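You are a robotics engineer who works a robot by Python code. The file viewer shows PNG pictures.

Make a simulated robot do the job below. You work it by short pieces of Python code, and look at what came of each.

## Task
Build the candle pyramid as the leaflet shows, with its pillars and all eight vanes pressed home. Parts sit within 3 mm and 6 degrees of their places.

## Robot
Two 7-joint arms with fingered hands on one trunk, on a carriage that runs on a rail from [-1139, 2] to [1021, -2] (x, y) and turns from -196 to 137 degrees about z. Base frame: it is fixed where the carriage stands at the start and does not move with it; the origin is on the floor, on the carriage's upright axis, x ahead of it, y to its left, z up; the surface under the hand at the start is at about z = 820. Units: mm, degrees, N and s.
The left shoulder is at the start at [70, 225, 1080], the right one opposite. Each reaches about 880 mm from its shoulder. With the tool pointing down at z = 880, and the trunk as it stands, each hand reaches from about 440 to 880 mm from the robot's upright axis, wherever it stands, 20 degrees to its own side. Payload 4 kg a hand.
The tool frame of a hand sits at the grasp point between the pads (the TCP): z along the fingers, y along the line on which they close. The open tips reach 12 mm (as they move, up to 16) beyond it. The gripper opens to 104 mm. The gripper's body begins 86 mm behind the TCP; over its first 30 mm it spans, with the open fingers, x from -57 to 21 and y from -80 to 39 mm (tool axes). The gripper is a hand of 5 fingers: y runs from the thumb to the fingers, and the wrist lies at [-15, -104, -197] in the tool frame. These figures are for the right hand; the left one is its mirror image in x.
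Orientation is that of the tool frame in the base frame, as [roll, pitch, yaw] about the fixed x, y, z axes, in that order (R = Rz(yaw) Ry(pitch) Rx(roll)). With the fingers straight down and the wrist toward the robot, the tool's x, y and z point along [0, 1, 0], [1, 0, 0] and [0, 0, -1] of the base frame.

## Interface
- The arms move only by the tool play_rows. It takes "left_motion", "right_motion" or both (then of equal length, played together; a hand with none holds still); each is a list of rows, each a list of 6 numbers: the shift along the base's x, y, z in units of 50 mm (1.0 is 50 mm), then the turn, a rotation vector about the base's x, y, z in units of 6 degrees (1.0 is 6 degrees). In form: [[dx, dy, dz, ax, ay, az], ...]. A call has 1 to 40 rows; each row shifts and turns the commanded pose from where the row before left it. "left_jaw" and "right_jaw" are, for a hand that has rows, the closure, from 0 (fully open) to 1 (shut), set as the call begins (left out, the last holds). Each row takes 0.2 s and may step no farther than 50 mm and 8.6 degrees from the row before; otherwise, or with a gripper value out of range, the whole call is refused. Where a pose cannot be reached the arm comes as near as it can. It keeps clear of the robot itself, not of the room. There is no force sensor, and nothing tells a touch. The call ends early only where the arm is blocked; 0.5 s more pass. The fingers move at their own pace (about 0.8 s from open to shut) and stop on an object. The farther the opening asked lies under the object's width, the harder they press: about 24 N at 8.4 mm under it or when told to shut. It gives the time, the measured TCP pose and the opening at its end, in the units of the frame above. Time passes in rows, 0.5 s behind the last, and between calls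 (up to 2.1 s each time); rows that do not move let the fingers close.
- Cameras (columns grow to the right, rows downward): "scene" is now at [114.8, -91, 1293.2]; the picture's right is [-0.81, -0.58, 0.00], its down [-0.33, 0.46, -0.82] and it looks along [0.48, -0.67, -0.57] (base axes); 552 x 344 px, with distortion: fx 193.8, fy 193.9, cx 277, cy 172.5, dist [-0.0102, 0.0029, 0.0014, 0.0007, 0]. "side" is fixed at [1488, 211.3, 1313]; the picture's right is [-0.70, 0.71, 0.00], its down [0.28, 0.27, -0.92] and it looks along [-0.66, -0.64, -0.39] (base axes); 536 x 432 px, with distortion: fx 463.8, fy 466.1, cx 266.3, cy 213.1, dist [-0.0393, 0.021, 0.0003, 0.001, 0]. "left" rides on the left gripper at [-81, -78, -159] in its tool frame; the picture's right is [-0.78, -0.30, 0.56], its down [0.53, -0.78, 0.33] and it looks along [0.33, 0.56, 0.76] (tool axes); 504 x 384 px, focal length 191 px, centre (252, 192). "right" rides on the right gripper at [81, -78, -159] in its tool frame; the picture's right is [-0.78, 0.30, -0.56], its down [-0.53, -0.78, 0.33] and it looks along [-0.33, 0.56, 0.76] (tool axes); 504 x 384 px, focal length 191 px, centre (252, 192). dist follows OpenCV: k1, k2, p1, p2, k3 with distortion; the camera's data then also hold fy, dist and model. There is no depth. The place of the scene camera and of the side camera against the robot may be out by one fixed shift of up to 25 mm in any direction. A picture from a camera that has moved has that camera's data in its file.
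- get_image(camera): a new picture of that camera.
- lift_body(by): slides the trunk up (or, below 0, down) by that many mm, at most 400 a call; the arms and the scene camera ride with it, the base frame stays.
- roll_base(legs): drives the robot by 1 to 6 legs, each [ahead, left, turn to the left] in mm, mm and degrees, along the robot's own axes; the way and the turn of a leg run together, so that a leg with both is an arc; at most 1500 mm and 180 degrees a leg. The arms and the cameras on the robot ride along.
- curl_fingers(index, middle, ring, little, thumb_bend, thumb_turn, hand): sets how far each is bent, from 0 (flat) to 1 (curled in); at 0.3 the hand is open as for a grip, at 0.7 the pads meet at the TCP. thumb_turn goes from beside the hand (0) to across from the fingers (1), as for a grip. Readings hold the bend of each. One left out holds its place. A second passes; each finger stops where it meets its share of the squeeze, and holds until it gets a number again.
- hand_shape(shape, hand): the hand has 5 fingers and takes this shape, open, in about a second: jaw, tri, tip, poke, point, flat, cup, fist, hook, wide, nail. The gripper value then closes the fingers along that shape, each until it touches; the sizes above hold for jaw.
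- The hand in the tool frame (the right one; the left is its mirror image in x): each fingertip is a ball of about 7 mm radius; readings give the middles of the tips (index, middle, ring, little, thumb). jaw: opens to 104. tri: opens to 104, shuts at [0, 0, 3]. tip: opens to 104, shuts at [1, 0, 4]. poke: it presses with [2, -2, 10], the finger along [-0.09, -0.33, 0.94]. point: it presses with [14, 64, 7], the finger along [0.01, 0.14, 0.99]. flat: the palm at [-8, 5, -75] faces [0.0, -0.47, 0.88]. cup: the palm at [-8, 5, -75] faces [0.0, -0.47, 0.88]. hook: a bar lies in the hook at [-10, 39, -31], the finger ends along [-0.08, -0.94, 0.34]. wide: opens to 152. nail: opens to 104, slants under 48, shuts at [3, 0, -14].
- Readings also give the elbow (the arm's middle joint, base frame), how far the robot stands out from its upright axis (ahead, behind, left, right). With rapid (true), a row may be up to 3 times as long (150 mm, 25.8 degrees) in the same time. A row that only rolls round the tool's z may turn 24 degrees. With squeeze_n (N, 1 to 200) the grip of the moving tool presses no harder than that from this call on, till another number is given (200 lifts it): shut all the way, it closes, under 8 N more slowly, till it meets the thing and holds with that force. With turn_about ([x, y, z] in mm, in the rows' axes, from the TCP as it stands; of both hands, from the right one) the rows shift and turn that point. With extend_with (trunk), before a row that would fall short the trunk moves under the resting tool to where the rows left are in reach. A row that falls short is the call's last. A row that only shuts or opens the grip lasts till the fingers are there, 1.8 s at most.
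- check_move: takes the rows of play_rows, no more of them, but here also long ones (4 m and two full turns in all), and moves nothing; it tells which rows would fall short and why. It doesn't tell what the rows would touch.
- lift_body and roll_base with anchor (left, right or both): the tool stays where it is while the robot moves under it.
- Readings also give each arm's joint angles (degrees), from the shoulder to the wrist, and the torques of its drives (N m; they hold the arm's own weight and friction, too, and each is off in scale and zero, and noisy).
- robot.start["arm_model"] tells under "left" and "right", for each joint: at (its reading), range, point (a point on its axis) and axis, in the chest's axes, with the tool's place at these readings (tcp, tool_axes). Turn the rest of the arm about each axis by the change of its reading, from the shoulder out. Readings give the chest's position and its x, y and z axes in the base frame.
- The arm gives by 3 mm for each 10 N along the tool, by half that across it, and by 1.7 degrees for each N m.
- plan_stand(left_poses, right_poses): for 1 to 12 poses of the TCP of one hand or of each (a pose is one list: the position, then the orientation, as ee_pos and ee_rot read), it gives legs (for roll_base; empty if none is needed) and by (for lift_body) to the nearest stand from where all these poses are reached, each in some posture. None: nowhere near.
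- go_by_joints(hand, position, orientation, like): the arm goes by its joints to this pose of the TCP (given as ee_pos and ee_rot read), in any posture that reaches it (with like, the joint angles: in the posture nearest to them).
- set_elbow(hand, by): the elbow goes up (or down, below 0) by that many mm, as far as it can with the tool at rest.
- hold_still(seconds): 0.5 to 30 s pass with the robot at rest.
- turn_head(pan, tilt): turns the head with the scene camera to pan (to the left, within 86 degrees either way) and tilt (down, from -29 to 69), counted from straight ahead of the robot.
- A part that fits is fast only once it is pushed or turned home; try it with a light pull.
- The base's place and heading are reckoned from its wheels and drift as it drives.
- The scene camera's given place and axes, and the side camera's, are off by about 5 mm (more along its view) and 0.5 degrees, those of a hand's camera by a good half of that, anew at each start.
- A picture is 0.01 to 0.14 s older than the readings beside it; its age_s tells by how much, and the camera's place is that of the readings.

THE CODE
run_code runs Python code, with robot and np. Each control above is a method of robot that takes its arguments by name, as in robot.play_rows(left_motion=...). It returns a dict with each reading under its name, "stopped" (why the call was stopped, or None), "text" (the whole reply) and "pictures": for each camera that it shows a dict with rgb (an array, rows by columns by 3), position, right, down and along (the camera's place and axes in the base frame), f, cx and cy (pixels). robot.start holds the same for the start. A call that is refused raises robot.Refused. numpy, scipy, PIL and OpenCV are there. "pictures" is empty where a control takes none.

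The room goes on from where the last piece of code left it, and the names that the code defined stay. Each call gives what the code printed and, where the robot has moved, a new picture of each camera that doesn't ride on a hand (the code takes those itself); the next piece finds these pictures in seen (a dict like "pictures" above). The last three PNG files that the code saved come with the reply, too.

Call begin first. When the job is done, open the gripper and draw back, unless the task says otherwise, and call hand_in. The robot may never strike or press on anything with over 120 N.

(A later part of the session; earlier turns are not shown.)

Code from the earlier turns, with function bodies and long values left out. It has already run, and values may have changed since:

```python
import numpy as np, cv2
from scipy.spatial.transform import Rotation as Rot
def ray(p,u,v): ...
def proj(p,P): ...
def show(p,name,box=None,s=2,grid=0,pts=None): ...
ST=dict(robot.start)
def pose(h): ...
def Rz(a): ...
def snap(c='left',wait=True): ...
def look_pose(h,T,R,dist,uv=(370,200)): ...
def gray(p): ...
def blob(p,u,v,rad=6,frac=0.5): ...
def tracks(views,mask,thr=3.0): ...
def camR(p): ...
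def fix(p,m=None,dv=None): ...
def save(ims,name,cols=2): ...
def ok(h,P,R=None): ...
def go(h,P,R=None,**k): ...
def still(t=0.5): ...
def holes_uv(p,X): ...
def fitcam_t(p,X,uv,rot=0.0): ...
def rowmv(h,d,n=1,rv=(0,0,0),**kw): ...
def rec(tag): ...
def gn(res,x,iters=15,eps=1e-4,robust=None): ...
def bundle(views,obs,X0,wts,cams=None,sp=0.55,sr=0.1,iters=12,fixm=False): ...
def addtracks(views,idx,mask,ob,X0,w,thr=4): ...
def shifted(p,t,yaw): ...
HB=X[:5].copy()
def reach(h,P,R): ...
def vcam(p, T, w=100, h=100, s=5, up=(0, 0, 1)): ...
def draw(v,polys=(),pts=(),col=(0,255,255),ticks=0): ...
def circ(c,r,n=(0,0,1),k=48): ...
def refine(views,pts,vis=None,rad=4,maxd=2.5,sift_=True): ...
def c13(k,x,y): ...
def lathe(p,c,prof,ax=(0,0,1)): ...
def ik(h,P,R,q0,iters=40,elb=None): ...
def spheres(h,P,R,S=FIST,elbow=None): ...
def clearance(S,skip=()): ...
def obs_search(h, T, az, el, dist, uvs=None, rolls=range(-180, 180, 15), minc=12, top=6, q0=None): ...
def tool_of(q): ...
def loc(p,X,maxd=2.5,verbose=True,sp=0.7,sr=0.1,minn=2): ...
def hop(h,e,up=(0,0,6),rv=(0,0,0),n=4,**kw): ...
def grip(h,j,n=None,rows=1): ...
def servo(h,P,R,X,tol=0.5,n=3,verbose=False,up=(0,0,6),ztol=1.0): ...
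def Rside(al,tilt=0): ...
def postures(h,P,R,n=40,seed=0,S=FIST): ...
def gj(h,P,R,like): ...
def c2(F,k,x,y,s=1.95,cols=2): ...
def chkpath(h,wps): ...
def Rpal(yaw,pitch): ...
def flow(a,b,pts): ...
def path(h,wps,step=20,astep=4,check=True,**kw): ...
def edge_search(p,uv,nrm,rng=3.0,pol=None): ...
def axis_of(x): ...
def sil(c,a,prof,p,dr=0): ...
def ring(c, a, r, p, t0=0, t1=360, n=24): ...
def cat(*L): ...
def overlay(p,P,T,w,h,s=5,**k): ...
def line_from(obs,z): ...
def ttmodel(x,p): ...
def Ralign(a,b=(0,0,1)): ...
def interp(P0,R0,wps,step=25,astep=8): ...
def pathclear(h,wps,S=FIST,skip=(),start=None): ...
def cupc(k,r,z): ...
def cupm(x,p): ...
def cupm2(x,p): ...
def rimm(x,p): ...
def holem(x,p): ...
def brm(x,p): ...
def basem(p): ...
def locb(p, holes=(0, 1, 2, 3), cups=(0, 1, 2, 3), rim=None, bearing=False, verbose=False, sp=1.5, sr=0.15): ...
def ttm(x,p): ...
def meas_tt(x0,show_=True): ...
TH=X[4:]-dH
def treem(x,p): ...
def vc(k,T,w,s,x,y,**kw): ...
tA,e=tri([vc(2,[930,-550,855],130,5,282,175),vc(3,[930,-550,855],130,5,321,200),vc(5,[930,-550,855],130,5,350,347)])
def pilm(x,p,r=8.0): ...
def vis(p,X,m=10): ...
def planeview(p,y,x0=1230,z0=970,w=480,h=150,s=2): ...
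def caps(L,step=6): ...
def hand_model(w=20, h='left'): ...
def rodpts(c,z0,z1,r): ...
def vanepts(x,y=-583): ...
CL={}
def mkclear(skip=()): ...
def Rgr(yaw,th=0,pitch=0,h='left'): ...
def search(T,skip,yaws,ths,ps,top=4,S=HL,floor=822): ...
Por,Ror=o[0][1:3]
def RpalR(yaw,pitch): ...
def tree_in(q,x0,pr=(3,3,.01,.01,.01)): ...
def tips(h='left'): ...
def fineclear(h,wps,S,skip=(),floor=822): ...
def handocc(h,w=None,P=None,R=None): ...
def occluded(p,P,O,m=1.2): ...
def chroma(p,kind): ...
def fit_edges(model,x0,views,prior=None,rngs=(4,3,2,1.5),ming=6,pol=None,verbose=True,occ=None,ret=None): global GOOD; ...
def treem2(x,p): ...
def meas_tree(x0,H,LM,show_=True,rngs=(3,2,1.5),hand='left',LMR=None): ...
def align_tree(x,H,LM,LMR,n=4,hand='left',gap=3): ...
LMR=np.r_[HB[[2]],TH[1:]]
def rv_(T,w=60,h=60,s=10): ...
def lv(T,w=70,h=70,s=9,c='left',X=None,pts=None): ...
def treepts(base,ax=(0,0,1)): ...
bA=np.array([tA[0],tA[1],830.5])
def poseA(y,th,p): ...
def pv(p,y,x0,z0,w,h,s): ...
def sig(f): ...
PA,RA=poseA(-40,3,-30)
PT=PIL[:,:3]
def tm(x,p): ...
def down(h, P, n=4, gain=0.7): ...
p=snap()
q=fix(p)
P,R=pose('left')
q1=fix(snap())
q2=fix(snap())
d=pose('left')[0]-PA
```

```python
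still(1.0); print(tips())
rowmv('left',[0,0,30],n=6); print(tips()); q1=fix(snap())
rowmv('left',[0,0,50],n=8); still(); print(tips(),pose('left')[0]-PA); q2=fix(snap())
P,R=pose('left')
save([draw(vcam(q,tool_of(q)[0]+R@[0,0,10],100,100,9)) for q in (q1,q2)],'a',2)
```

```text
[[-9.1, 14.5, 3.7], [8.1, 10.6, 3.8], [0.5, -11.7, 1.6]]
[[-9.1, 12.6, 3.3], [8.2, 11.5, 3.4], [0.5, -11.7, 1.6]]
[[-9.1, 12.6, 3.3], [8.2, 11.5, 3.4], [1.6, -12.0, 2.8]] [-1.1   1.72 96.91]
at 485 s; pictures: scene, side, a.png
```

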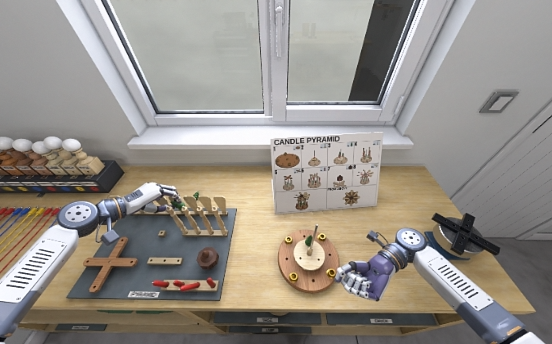

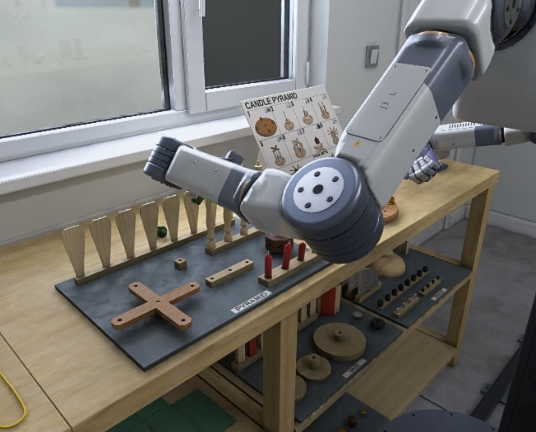

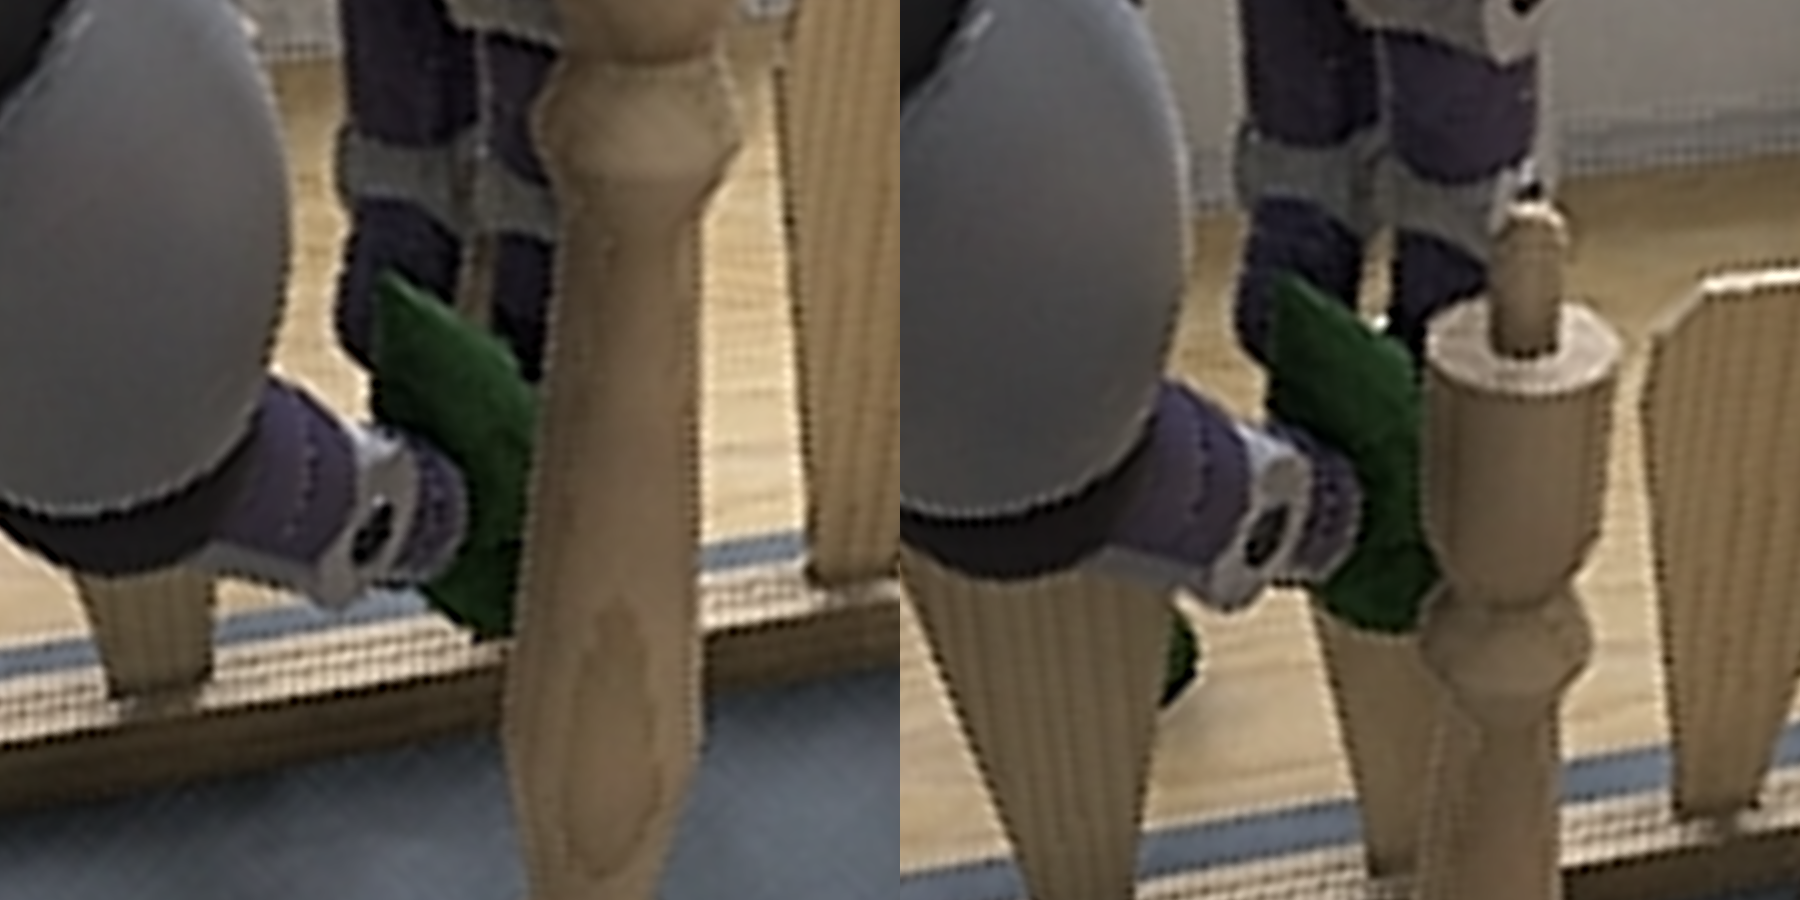

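```python
def qpath(h,W,step=50,astep=10,pr=True):
    P0,R0=pose(h); q=np.array(ST[h+'_joint angles'])
    for P,R in interp(P0,R0,W,step=step,astep=astep):
        q2,pts=ik(h,P,R,q)
        if q2 is not None: q=q2
        if pr: print(P.round(),None if q2 is None else q2.round())
    return q
W=[(PA+[0,0,210],RA),([800,-520,1085],Rgr(-30,0,-10)),([680,-480,1070],Rgr(-10,0,0)),([620,-420,980],Rgr(20,0,0))]
print(chkpath('left',W)[:300]); qpath('left',W)
o=postures('left',TH[0]+[0,0,40],Rgr(25,0,0))
```

```text
every row is in reach
left fingertips at the last pose, as now bent (base frame): [[617.0, -436.0, 976.0], [633.0, -428.0, 976.0], [643.0, -407.0, 1043.0], [653.0, -403.0, 1048.0], [618.0, -409.0, 977.0]]
[ 941. -539. 1004.] [  0.  53.  -0.  97. 104. -45. -53.]
[ 941. -540. 1042.] [  1.  57.   1. 100. 104. -45. -48.]
[ 941. -541. 1079.] [  3.  60.   2. 103. 104. -46. -43.]
[ 894. -534. 1081.] [ 10.  66. -11. 112.  86. -40. -18.]
[ 847. -527. 1083.] [ 23.  64. -23. 119.  67. -49.   5.]
[ 800. -520. 1085.] [ 33.  55. -31. 123.  54. -66.  18.]
[ 760. -507. 1080.] [ 37.  47. -37. 127.  44. -78.  31.]
[ 720. -493. 1075.] [ 41.  38. -43. 128.  35. -91.  42.]
[ 680. -480. 1070.] [  44.   29.  -48.  127.   29. -102.   51.]
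[ 660. -460. 1040.] [  41.   24.  -54.  127.   18. -108.   62.]
[ 640. -440. 1010.] [  52.   24.  -74.  125.   21. -110.   87.]
[ 620. -420.  980.] [  64.   19.  -92.  121.   29. -111.  114.]
mg 10 [  90.  -13. -129.  101.   59.  -83.  150.] elbow [ 731. -397. 1299.] (-15.6, 'disc', 0)
mg 10 [   5.  -13.  -51.  101.  -41. -101.   64.] elbow [ 729. -110.  989.] (-15.6, 'disc', 0)
mg 8 [  61.    1. -102.  101.   29. -107.  126.] elbow [ 809. -363. 1143.] (-15.6, 'disc', 0)
mg 7 [   2.  -16.  -48.  101.  135.   98. -120.] elbow [713. -92. 992.] (-15.6, 'disc', 0)
mg 3 [  97.  -20. -135.  101. -114.   74.  -25.] elbow [ 695. -384. 1341.] (-15.6, 'disc', 0)
mg 2 [ 23.  -2. -67. 101. 162. 112. -96.] elbow [ 789. -209. 1005.] (-15.6, 'disc', 0)
at 485 s; pictures: scene, side
```

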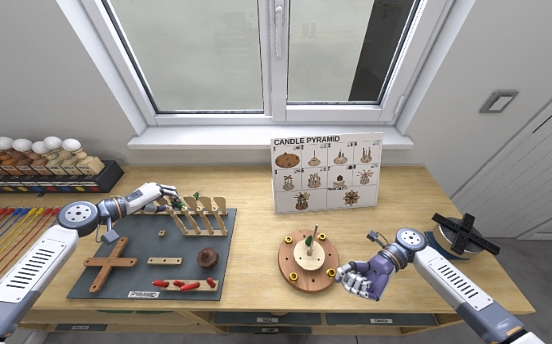

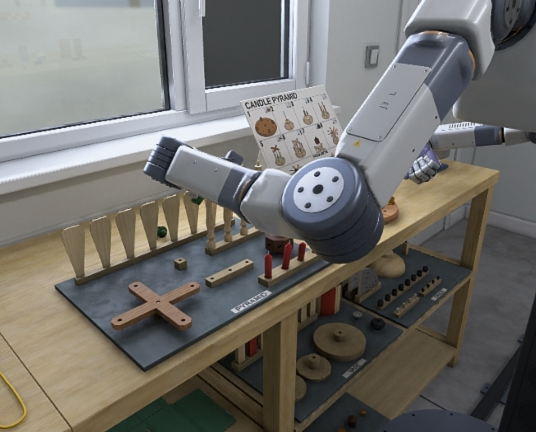

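```python
W=[(PA+[0,0,210],RA),([800,-520,1085],Rgr(-30,0,-10)),([680,-480,1060],Rgr(-10,0,0)),([600,-400,945],Rgr(5,0,0))]
path('left',W,step=18,astep=3.5); still()
qL=loc(snap(),np.r_[HB[:4],TH[:2]],minn=1,maxd=3,sp=1.5); qR=loc(snap('right'),LMR[:2],minn=1,maxd=6,sp=2.5)
P,R=tool_of(qL); print(P,pose('left')[0])
save([draw(vcam(q,P+[0,0,-10],110,110,8),ticks=50) for q in (qL,qR)],'a',2)
save([show(q,None,s=1.9) for q in (qL,qR)],'b',2)
```

```text
left at [ 599.1 -400.7  943.5] err [-0.9 -0.7 -1.5] q [26.3, 15.6, -65.8, 121.8, -5.0, -105.6, 69.5] elbow [892.8, -222.6, 1021.4] tips [[-9.1, 12.6, 3.3], [8.2, 11.5, 3.4], [1.6, -12.0, 2.8]]
loc n 6 dv [ 0.38  0.25 -0.19 -0.04 -0.05  0.01] res [1.47 0.1  0.09 0.21 0.71 0.8 ]
loc n 2 dv [ 2.87 -0.01  2.52 -0.04  0.   -0.01] res [0.06 0.04]
[ 599.68 -401.41  944.07] [ 599.4 -400.7  943.4]
at 493 s; pictures: scene, side, a.png, b.png
```

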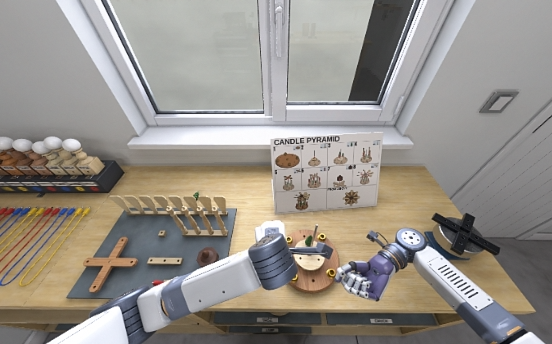

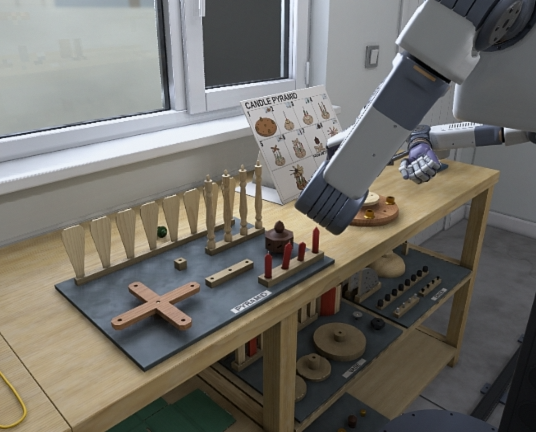

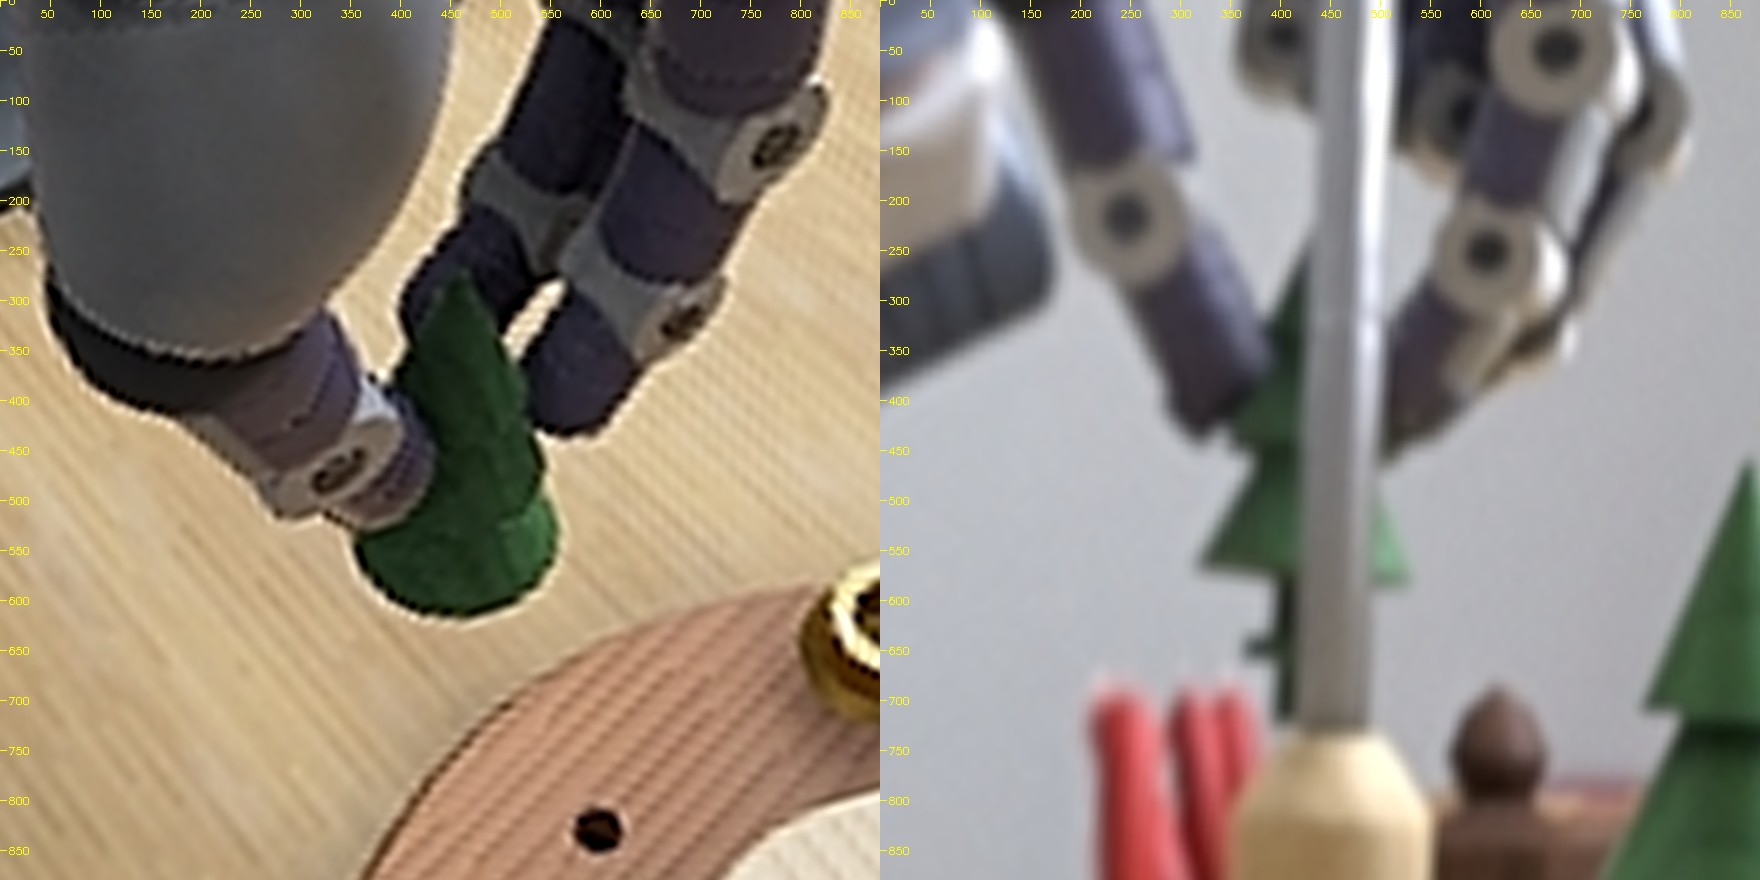

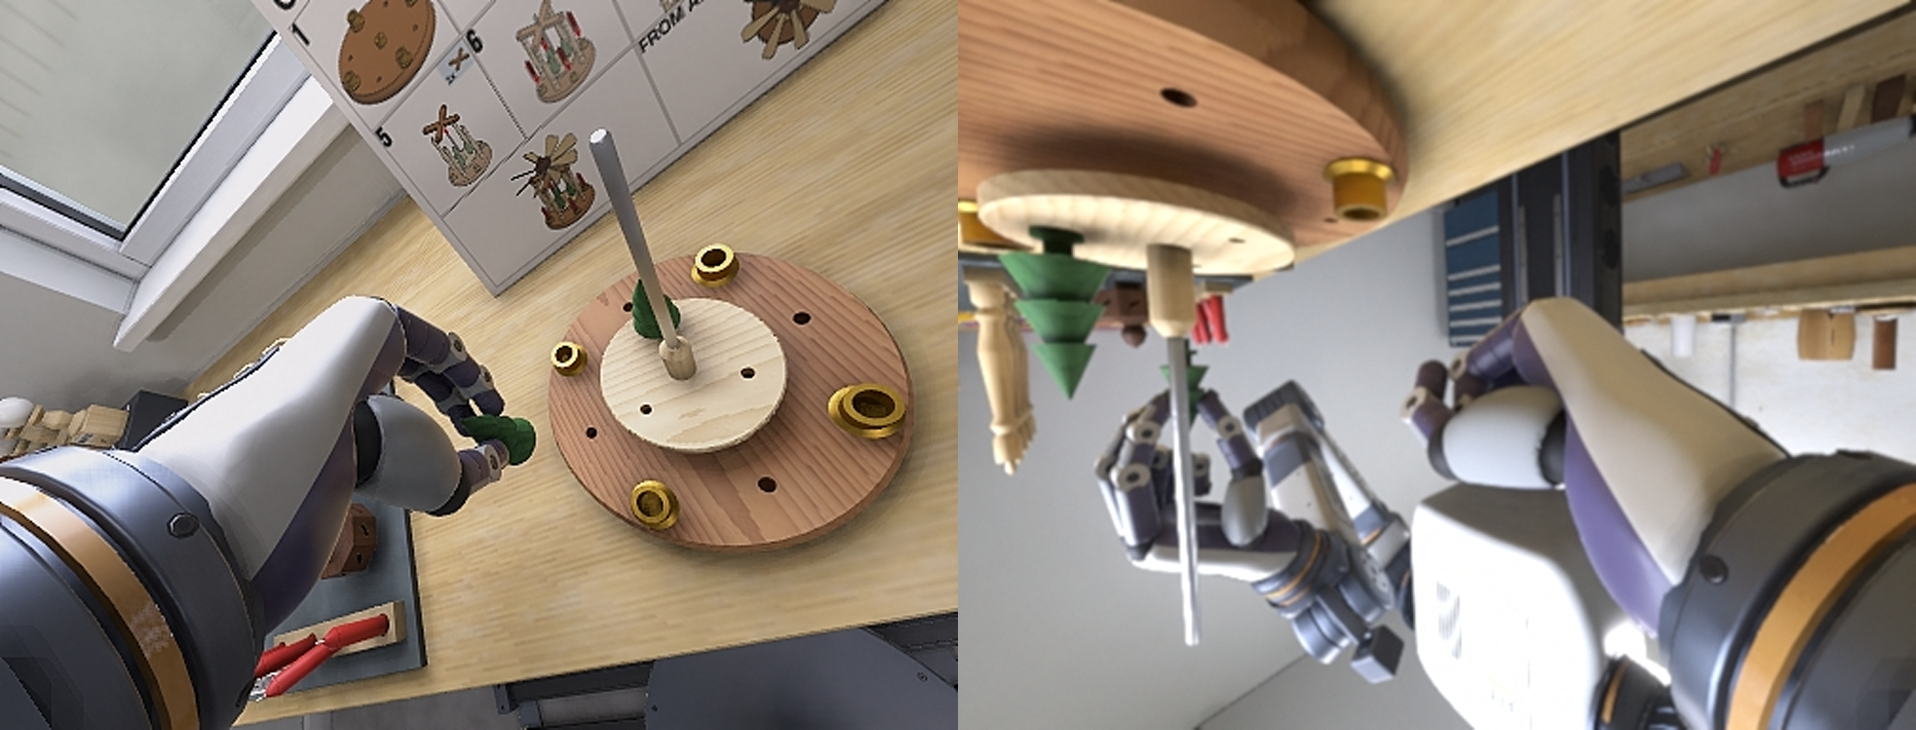

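```python
print(chkpath('right',[(Por+[0,65,0],Ror)])[:100])
go('right',Por+[0,65,0],Ror,step=20); still()
qL=loc(snap(),HB[1:4],minn=1,maxd=3,sp=1.5); qR=loc(snap('right'),HB[1:3],minn=1,maxd=6,sp=2.5)
def shm(x,p):
    a=axis_of(np.r_[x[:2],0,x[2:4]]); c=np.r_[x[:2],864.5]
    return cat(sil(c,a,[(z,3.0) for z in range(45,165,8)],p),sil(c,a,[(z,7.6) for z in range(6,26,4)],p))
xs=fit_edges(shm,[498.25,-418,0,-1.5],[qL,qR],prior=[2,2,3,3],rngs=(3,2,1.5),pol=(1,1,1))
def holes_on(q,H0,c,a):
    out=[]
    for h in H0:
        u,v=proj(q,h)[0]; b=blob(q,u,v,5)
        if not b: out.append([np.nan]*3); continue
        o,d=ray(q,b[0],b[1]); out.append(o+d*((c-o)@a)/(d@a))
    return np.array(out)
a=axis_of(np.r_[0,0,0,xs[2:4]]); c=np.r_[xs[:2],864.5]
hL=holes_on(qL,TH[:2],c,a); print(hL, np.linalg.norm(hL-c,axis=1), np.degrees(np.arctan2(*(hL-c)[:,1::-1].T)))
save([overlay(q,np.r_[shm(xs,q)[0],hL],c+[0,0,70],200,220,4.5) for q in (qL,qR)],'a',2)
```

```text
every row is in reach
right fingertips at the last pose, as now bent (base frame): [[398.0, -272.0, 
right at [ 450.7 -255.3  955.3] err [ 1.83  1.96 -0.82] ang 0.3 gap 0.0 q [-9.3, 46.1, -21.8, 100.4, 119.1, -92.6, 110.0]
loc n 3 dv [ 0.44  0.23 -0.    0.01 -0.03 -0.01] res [0.05 0.05 0.06]
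loc n 1 dv [ 0.7  -0.19  2.05  0.   -0.01 -0.  ] res [0.]
fit [ 498.61 -416.26   -0.96   -4.07] sd [0.25 1.19 0.17 0.83] ['39/40 med 0.11', '0/40 med -1.00']
[[ 527.66 -403.56  865.89]
 [ 471.09 -400.    865.2 ]] [31.73 31.97] [ 23.63 149.43]
at 495 s; pictures: scene, side, a.png
```

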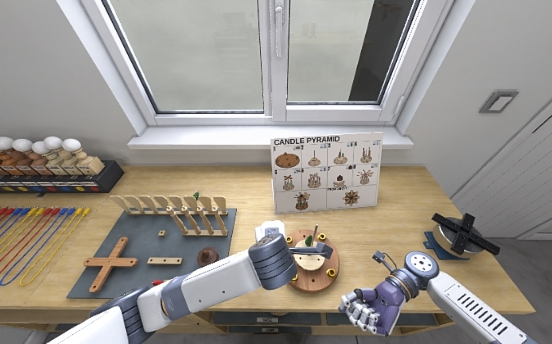

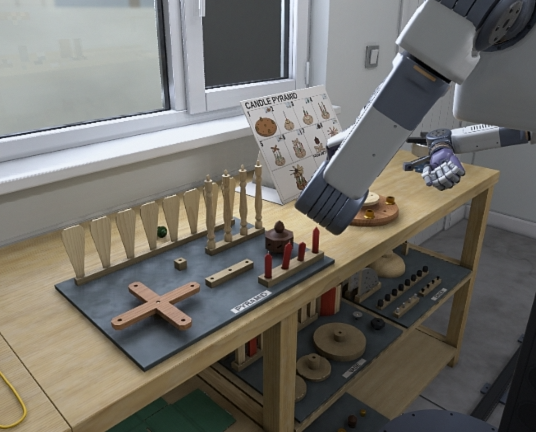

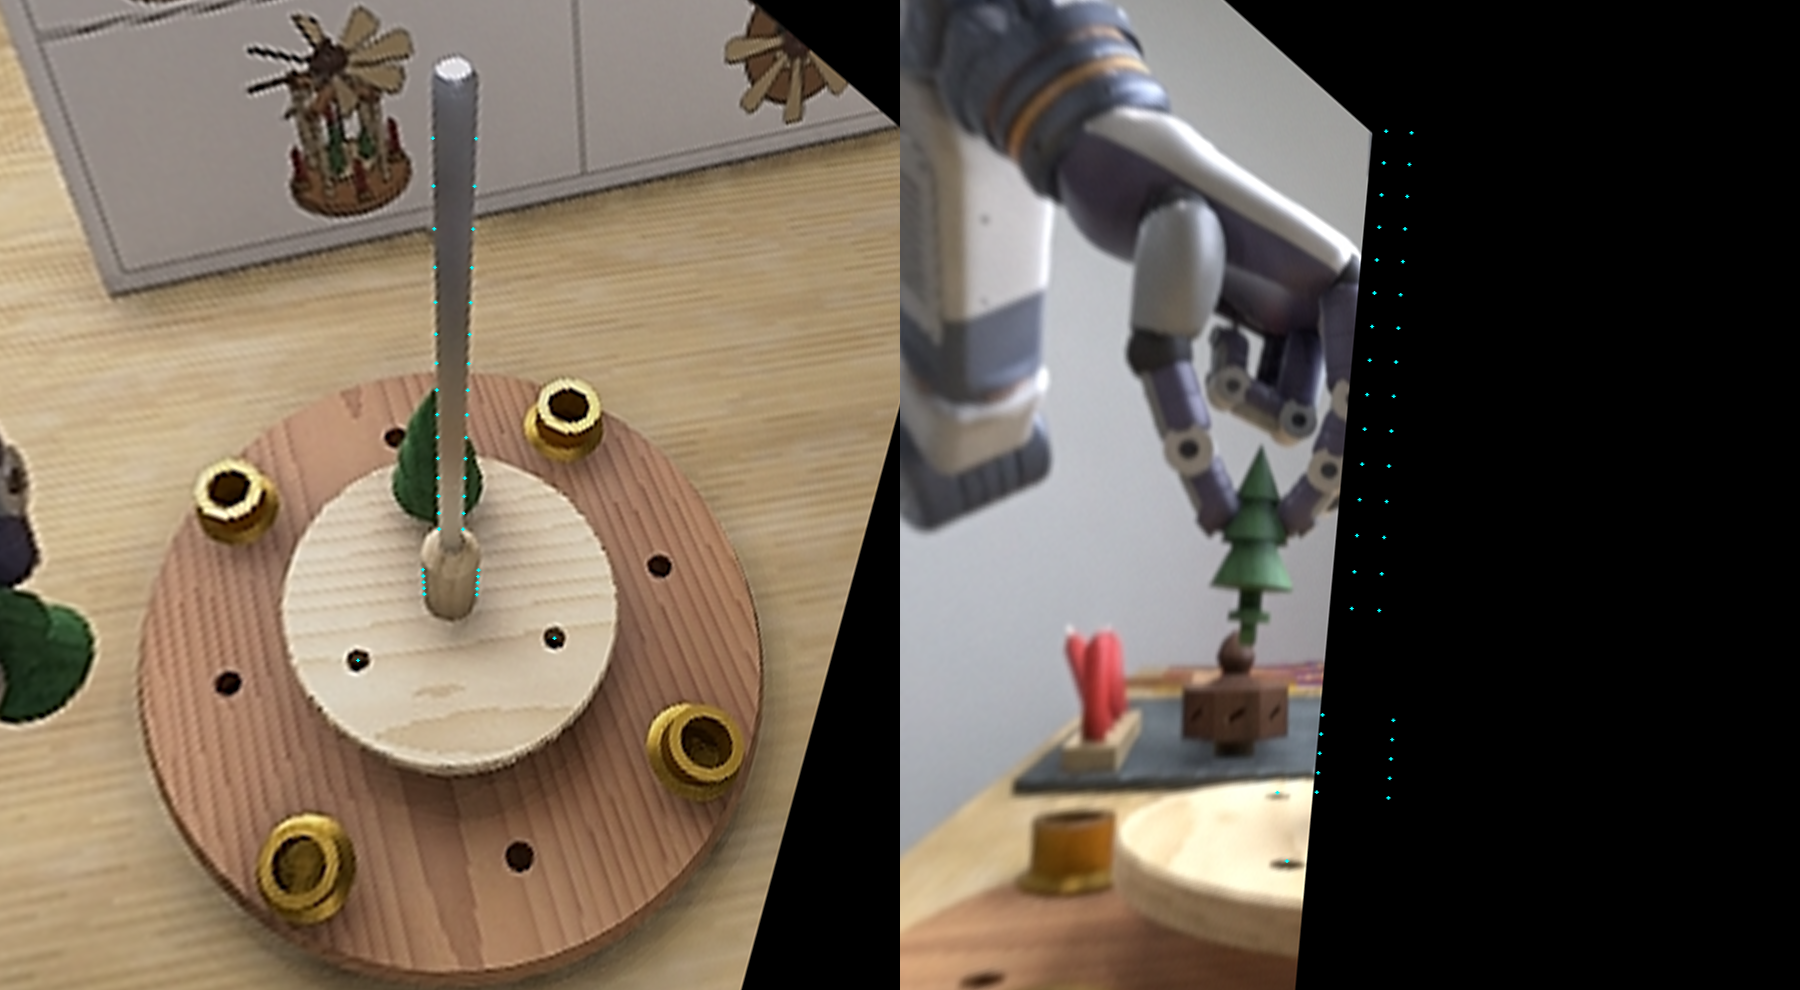

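```python
def camrot(h,Rm,d=(0,0,0)):
    P,R=pose(h); c=P+R@np.array([-81 if h=='left' else 81,-78,-159.]); return c+np.array(d)+Rm@(P-c),Rm@R
Por2,Ror2=camrot('right',Rz(-13),(0,5,8)); print(Por2)
go('right',Por2,Ror2,step=15,astep=3); still()
qL=loc(snap(),HB[1:4],minn=1,maxd=3,sp=1.5); qR=loc(snap('right'),HB[1:3],minn=1,maxd=6,sp=2.5)
xs=fit_edges(shm,[498.25,-418,0,-1.5],[qL,qR],prior=[2,2,3,3],rngs=(4,3,2,1.5),pol=(1,1,1))
a=axis_of(np.r_[0,0,0,xs[2:4]]); c=np.r_[xs[:2],864.5]
hL=holes_on(qL,TH[:2],c,a); print(hL, np.linalg.norm(hL-c,axis=1), np.degrees(np.arctan2(*(hL-c)[:,1::-1].T)))
save([overlay(q,np.r_[shm(xs,q)[0],hL],c+[0,0,70],200,220,4.5) for q in (qL,qR)],'a',2)
```

```text
[ 476.18 -284.56  963.5 ]
right at [ 476.2 -287.7  963.3] err [ 0.02 -3.14 -0.2 ] ang 0.1 gap 0.0 q [-13.6, 43.9, -18.1, 104.9, 119.3, -80.2, 114.4]
loc n 3 dv [ 0.47  0.01  0.04  0.   -0.03 -0.02] res [0.04 0.03 0.04]
loc n 1 dv [ 0.84 -0.    2.46  0.   -0.01 -0.  ] res [0.]
fit [ 498.44 -417.03   -0.48   -1.63] sd [0.1  0.07 0.05 0.04] ['40/40 med 0.27', '27/40 med 0.26']
[[ 527.68 -403.94  865.12]
 [ 470.98 -400.17  864.75]] [32.05 32.23] [ 24.12 148.43]
at 496 s; pictures: scene, side, a.png
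```

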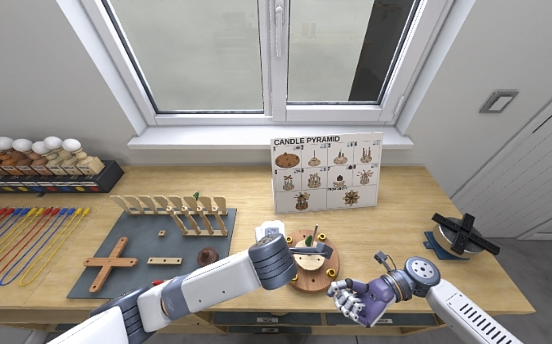

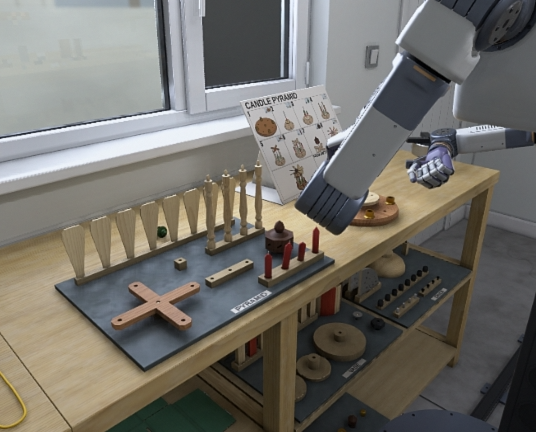

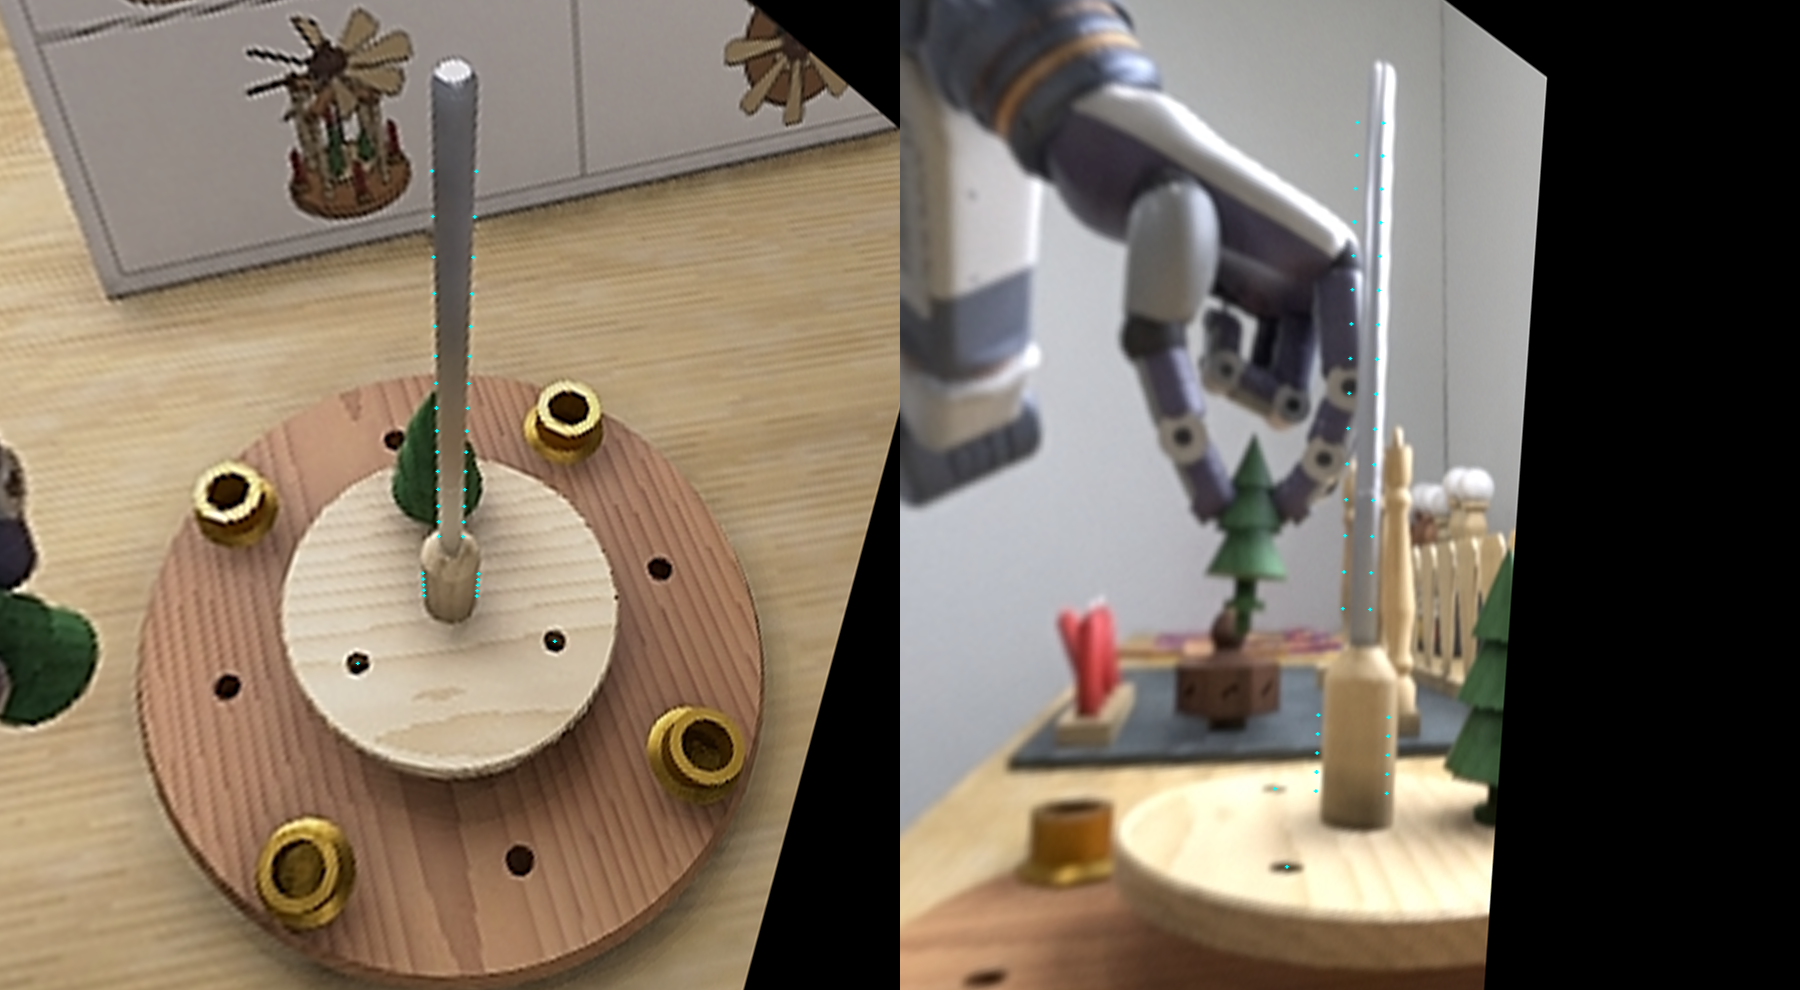

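```python
TH[0]=hL[0]; TH[1]=hL[1]
LM=np.r_[HB[1:4],TH[1:2]]; LMR=np.r_[HB[1:3],TH[:2]]
Pt=tool_of(qL)[0]
x=meas_tree(np.r_[Pt+[0,2,-46],0,-3.5],Pt+[0,0,-46],LM,LMR=LMR,rngs=(4,3,2,1.5))
```

```text
loc n 4 dv [ 0.47  0.    0.04  0.01 -0.03 -0.02] res [0.05 0.04 0.05 0.  ]
loc n 2 dv [ 0.81  0.    2.63 -0.04  0.01  0.01] res [0.05 0.04]
fit [ 593.56 -400.51  901.26    1.69    0.02   -0.02] sd [0.34 0.13 0.2  0.69 0.43 0.07] ['35/44 med 0.17', '24/25 med 0.30']
peg - hole [-6.19  1.03  2.98] tilt [1.69 0.02]
at 496 s; pictures: a.png
```

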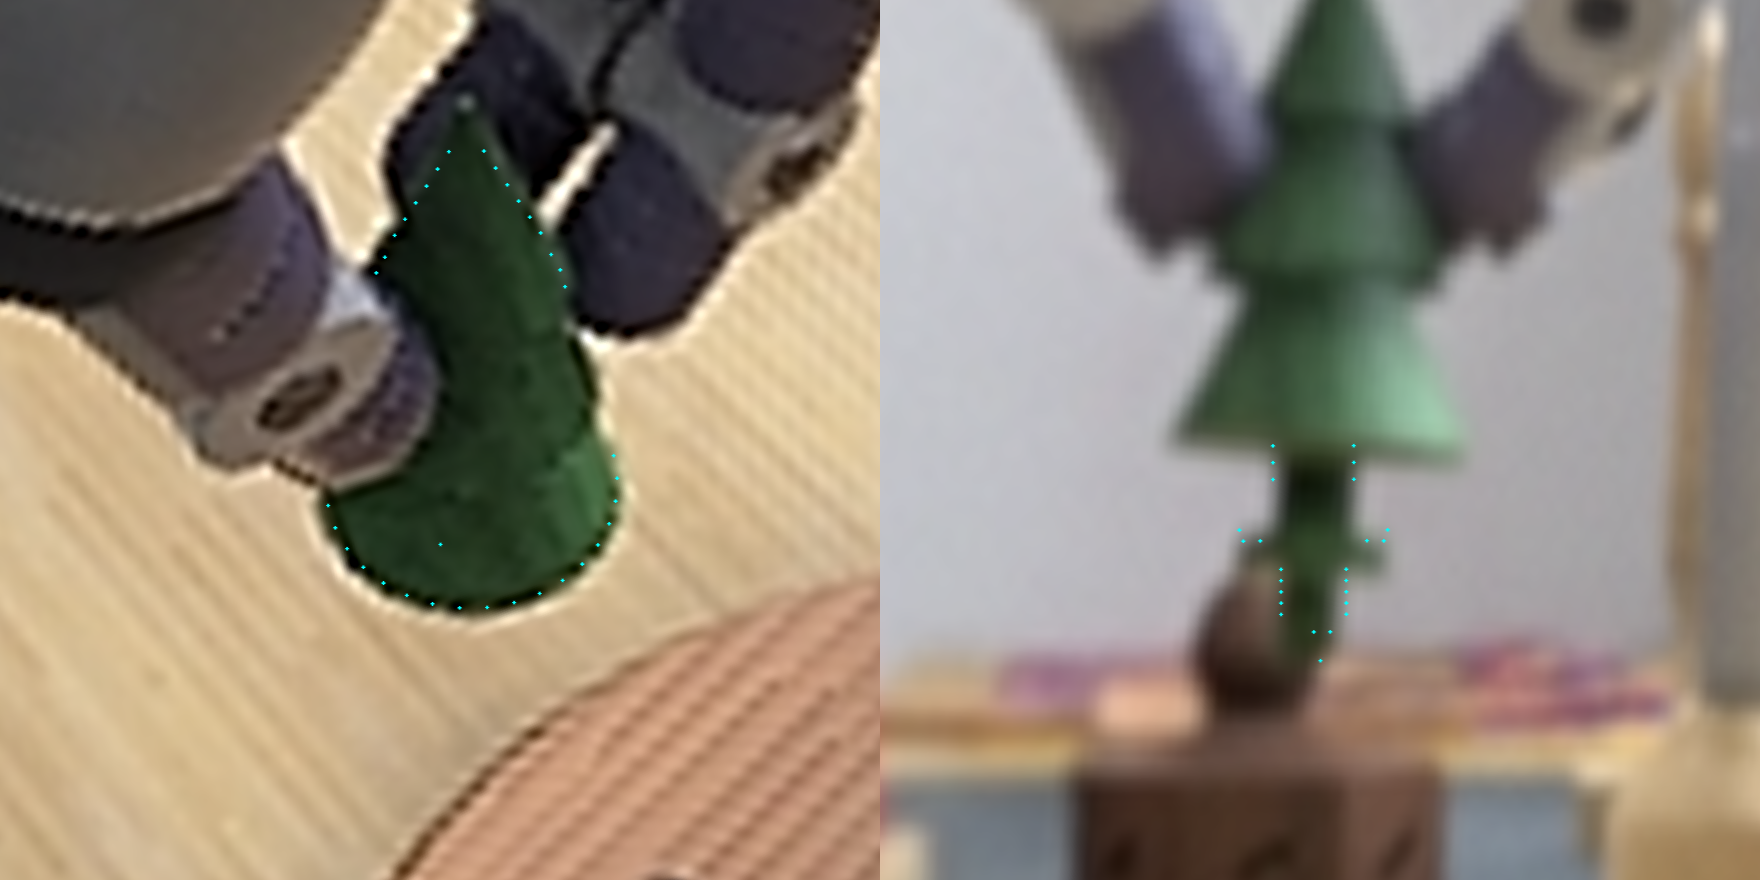

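```python
_treem2=treem2
def treem2(x,p):
    a=axis_of(x); c=x[:3]; el=np.degrees(np.arcsin((p['position']-c)@a/np.linalg.norm(p['position']-c)))
    if el>=25: return _treem2(x,p)
    dr=x[6] if len(x)>6 else 0
    prof=[(z,13-(z-18.5)*.38+dr) for z in(21,23,25,27,29)]+[(z,7.7-(z-46)*.365+dr) for z in(50,53,56,59,62)]
    L=[sil(c,a,prof,p),_treem2(x,p)]
    # lower rim of tier 1 at its two sides: edge normal points down
    s=np.cross(a,c-p['position']); s/=np.linalg.norm(s); f=np.cross(a,s); f*=np.sign(f@(p['position']-c))
    Pp=np.array([c+a*18.5+s*t+f*np.sqrt(13**2-t*t)*np.sign(el) for t in(-11,-9.5,-8,8,9.5,11)]); L.append((Pp,Pp-a,Pp+s))
    return cat(*L)
def meas_tree(x0,H,LM,show_=True,rngs=(3,2,1.5),hand='left',LMR=None):
    global qL,qR
    qL=loc(snap(),LM,minn=1,maxd=3,sp=1.5,verbose=show_); qR=loc(snap('right'),LM if LMR is None else LMR,minn=1,maxd=6,sp=2.5,verbose=show_)
    O=handocc(hand,None,*tool_of(qL if hand=='left' else qR))
    vs=[qL,qR]; k=0 if hand=='left' else 1; vs[k]=chroma(vs[k],'green'); vs[k]['pol']=(-1,0,0)
    x=fit_edges(treem2,np.r_[x0[:5],0,0],vs,prior=[3,3,3,5,5,.5,.5],rngs=rngs,pol=(1,.6,1),occ=O); print('peg - hole',x[:3]-H,'tilt',x[3:5])
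    if show_: save([overlay(p,np.r_[treem2(x,p)[0][g],[H]],H+[0,0,28],90,90,10) for p,g in zip((qL,qR),GOOD)],'a')
    return x
x=meas_tree(np.r_[595,-399.5,898.5,1,-3],np.array([595,-399.5,898.5]),LM,LMR=LMR,rngs=(2.5,2,1.5))
```

```text
loc n 4 dv [ 0.48  0.01  0.04  0.   -0.03 -0.02] res [0.05 0.04 0.04 0.  ]
loc n 2 dv [ 0.81  0.01  2.63 -0.05  0.01  0.01] res [0.05 0.04]
fit [ 592.87 -399.94  899.22    5.21   -3.02    0.08    0.22] sd [0.29 0.11 0.15 0.42 0.18 0.08 0.09] ['33/44 med 0.20', '47/51 med 0.30']
peg - hole [-2.13 -0.44  0.72] tilt [ 5.21 -3.02]
at 496 s; pictures: a.png
```

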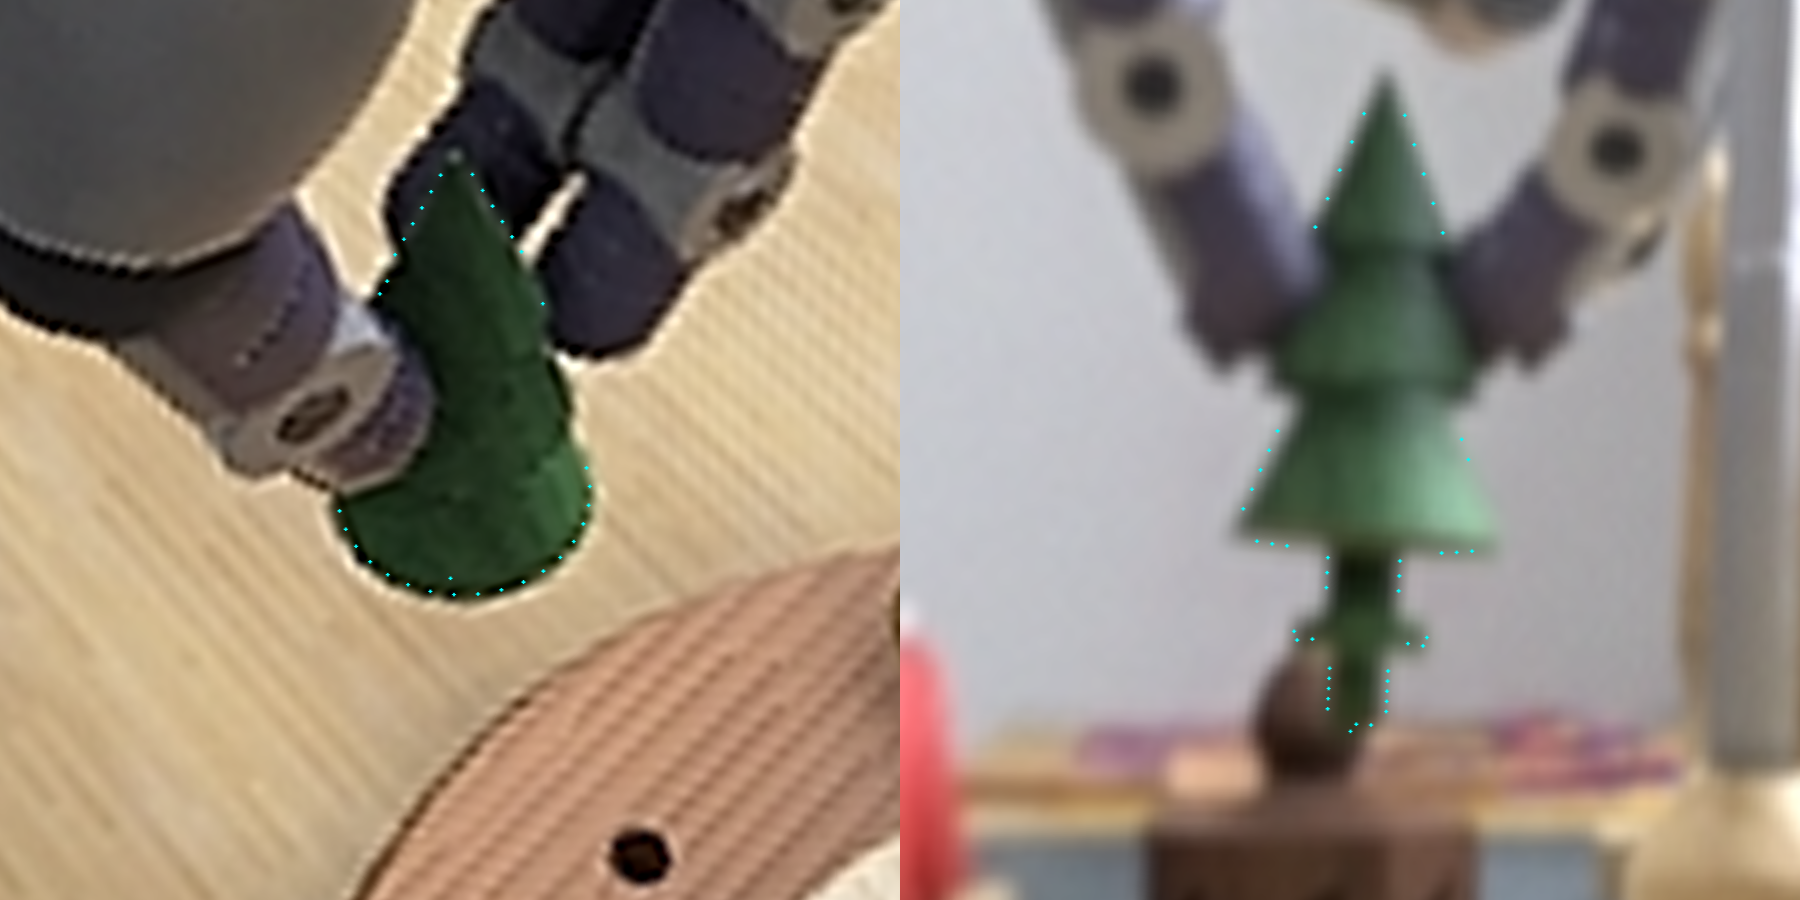

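```python
Pt,Rt=tool_of(qL); 
tb=Rt.T@(x[:3]-Pt); ta=Rt.T@axis_of(x); print('tree in tool',tb,ta)
axT=axis_of([0,0,0,-0.5,-1.7])
CL['shaft']=[np.r_[np.array([498.4,-418.3,864.5])+axT*z,3.0 if z>34 else 7.6] for z in np.arange(2,170,2)]
fs=mkclear(('treeA',)); S13=hand_model(13,'left'); S20=hand_model(20,'left')
def treepose(yaw,H,gap,frac=1.0):
    R=Rgr(yaw,0,0); a=R@ta; rv=Rot.from_matrix(Ralign(a,axT)).as_rotvec()*frac; R=Rot.from_rotvec(rv).as_matrix()@R
    return H+[0,0,gap]-R@tb,R
for yaw in (5,15,20,25,30):
  for fr in (1,.6):
    P,R=treepose(yaw,TH[0],-8,fr); print(yaw,fr,P,fs(S13,P,R),fs(S20,P,R),ik('left',P,R,np.array(ST['left_joint angles']))[0])
```

```text
tree in tool [-6.49 -2.36 45.08] [ 0.08  0.06 -0.99]
5 1 [ 538.61 -406.89  901.3 ] (17.7, 'shaft', [-9.0, 13.0, 4.0]) (24.6, 'treeB', [-9.0, 20.0, 4.0]) [ 24.36   9.24 -67.46 109.99  -6.07 -95.9   73.94]
5 0.6 [ 536.92 -406.43  901.71] (16.1, 'shaft', [-9.0, 13.0, 4.0]) (23.4, 'treeB', [-9.0, 27.0, -10.0]) [ 25.07   8.09 -68.69 109.05  -7.34 -97.78  73.56]
15 1 [ 539.19 -405.    901.23] (20.7, 'shaft', [-9.0, 13.0, 4.0]) (28.5, 'treeB', [-9.0, 20.0, 4.0]) [  22.57    5.98  -66.71  108.25  -10.89 -101.42   80.47]
15 0.6 [ 537.35 -404.82  901.68] (19.0, 'shaft', [-9.0, 13.0, 4.0]) (26.8, 'shaft', [-5.0, 10.0, -94.0]) [  23.41    4.71  -67.81  106.94  -11.88 -103.37   79.87]
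20 1 [ 539.35 -404.02  901.2 ] (22.2, 'shaft', [-9.0, 13.0, 4.0]) (30.6, 'treeB', [-9.0, 20.0, 4.0]) [  21.74    4.29  -66.24  107.18  -13.12 -104.05   83.63]
20 0.6 [ 537.46 -403.99  901.66] (20.4, 'shaft', [-9.0, 13.0, 4.0]) (27.9, 'shaft', [-5.0, 4.0, -96.0]) [  22.62    2.98  -67.25  105.69  -13.97 -106.     82.92]
25 1 [ 539.43 -403.03  901.17] (23.6, 'shaft', [-9.0, 13.0, 4.0]) (31.8, 'shaft', [-0.0, -21.0, 2.0]) [  20.94    2.57  -65.68  105.99  -15.23 -106.57   86.73]
25 0.6 [ 537.5  -403.15  901.65] (21.8, 'shaft', [-9.0, 13.0, 4.0]) (28.8, 'shaft', [-5.0, 4.0, -96.0]) [  21.92    1.16  -66.63  104.24  -15.97 -108.53   85.88]
30 1 [ 539.42 -402.04  901.14] (24.9, 'shaft', [-9.0, 13.0, 4.0]) (28.7, 'shaft', [-9.0, 20.0, 4.0]) [  20.21    0.77  -65.05  104.6   -17.25 -108.99   89.73]
30 0.6 [ 537.46 -402.32  901.63] (23.1, 'shaft', [-9.0, 13.0, 4.0]) (26.9, 'shaft', [-9.0, 20.0, 4.0]) [   5.05  -10.56  -51.06  102.75  -38.09 -101.47   70.47]
at 496 s; pictures: none, as the robot has not moved
```

```python
P,R=treepose(10,TH[0],10,0.85)
path('left',[(P+[25,5,22],R),(P+[0,0,8],R),(P,R)],step=8,astep=2); still()
x=meas_tree(np.r_[pose('left')[0]+pose('left')[1]@tb,0.5,-2],TH[0],LM,LMR=LMR,rngs=(3,2,1.5))
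```

```text
left at [ 541.5 -403.   918.9] err [ 3.22  2.84 -0.53] q [24.8, 7.0, -67.0, 111.5, -8.0, -102.6, 76.2] elbow [847.0, -217.7, 1010.6] tips [[-8.8, 13.3, 2.7], [7.8, 9.6, 4.5], [-0.6, -11.8, 3.0]]
loc n 3 dv [ 0.61 -0.27  0.48 -0.03 -0.01  0.01] res [0.05 0.02 0.06]
loc n 2 dv [ 1.07  0.11  2.5  -0.07  0.02  0.01] res [0.08 0.06]
fit [ 534.85 -403.39  874.39   -3.29   -1.64   -0.11   -0.18] sd [0.29 0.08 0.12 0.38 0.14 0.15 0.07] ['28/44 med 0.29', '43/51 med 0.26']
peg - hole [7.16 0.55 9.27] tilt [-3.29 -1.64]
at 499 s; pictures: scene, side, a.png
```

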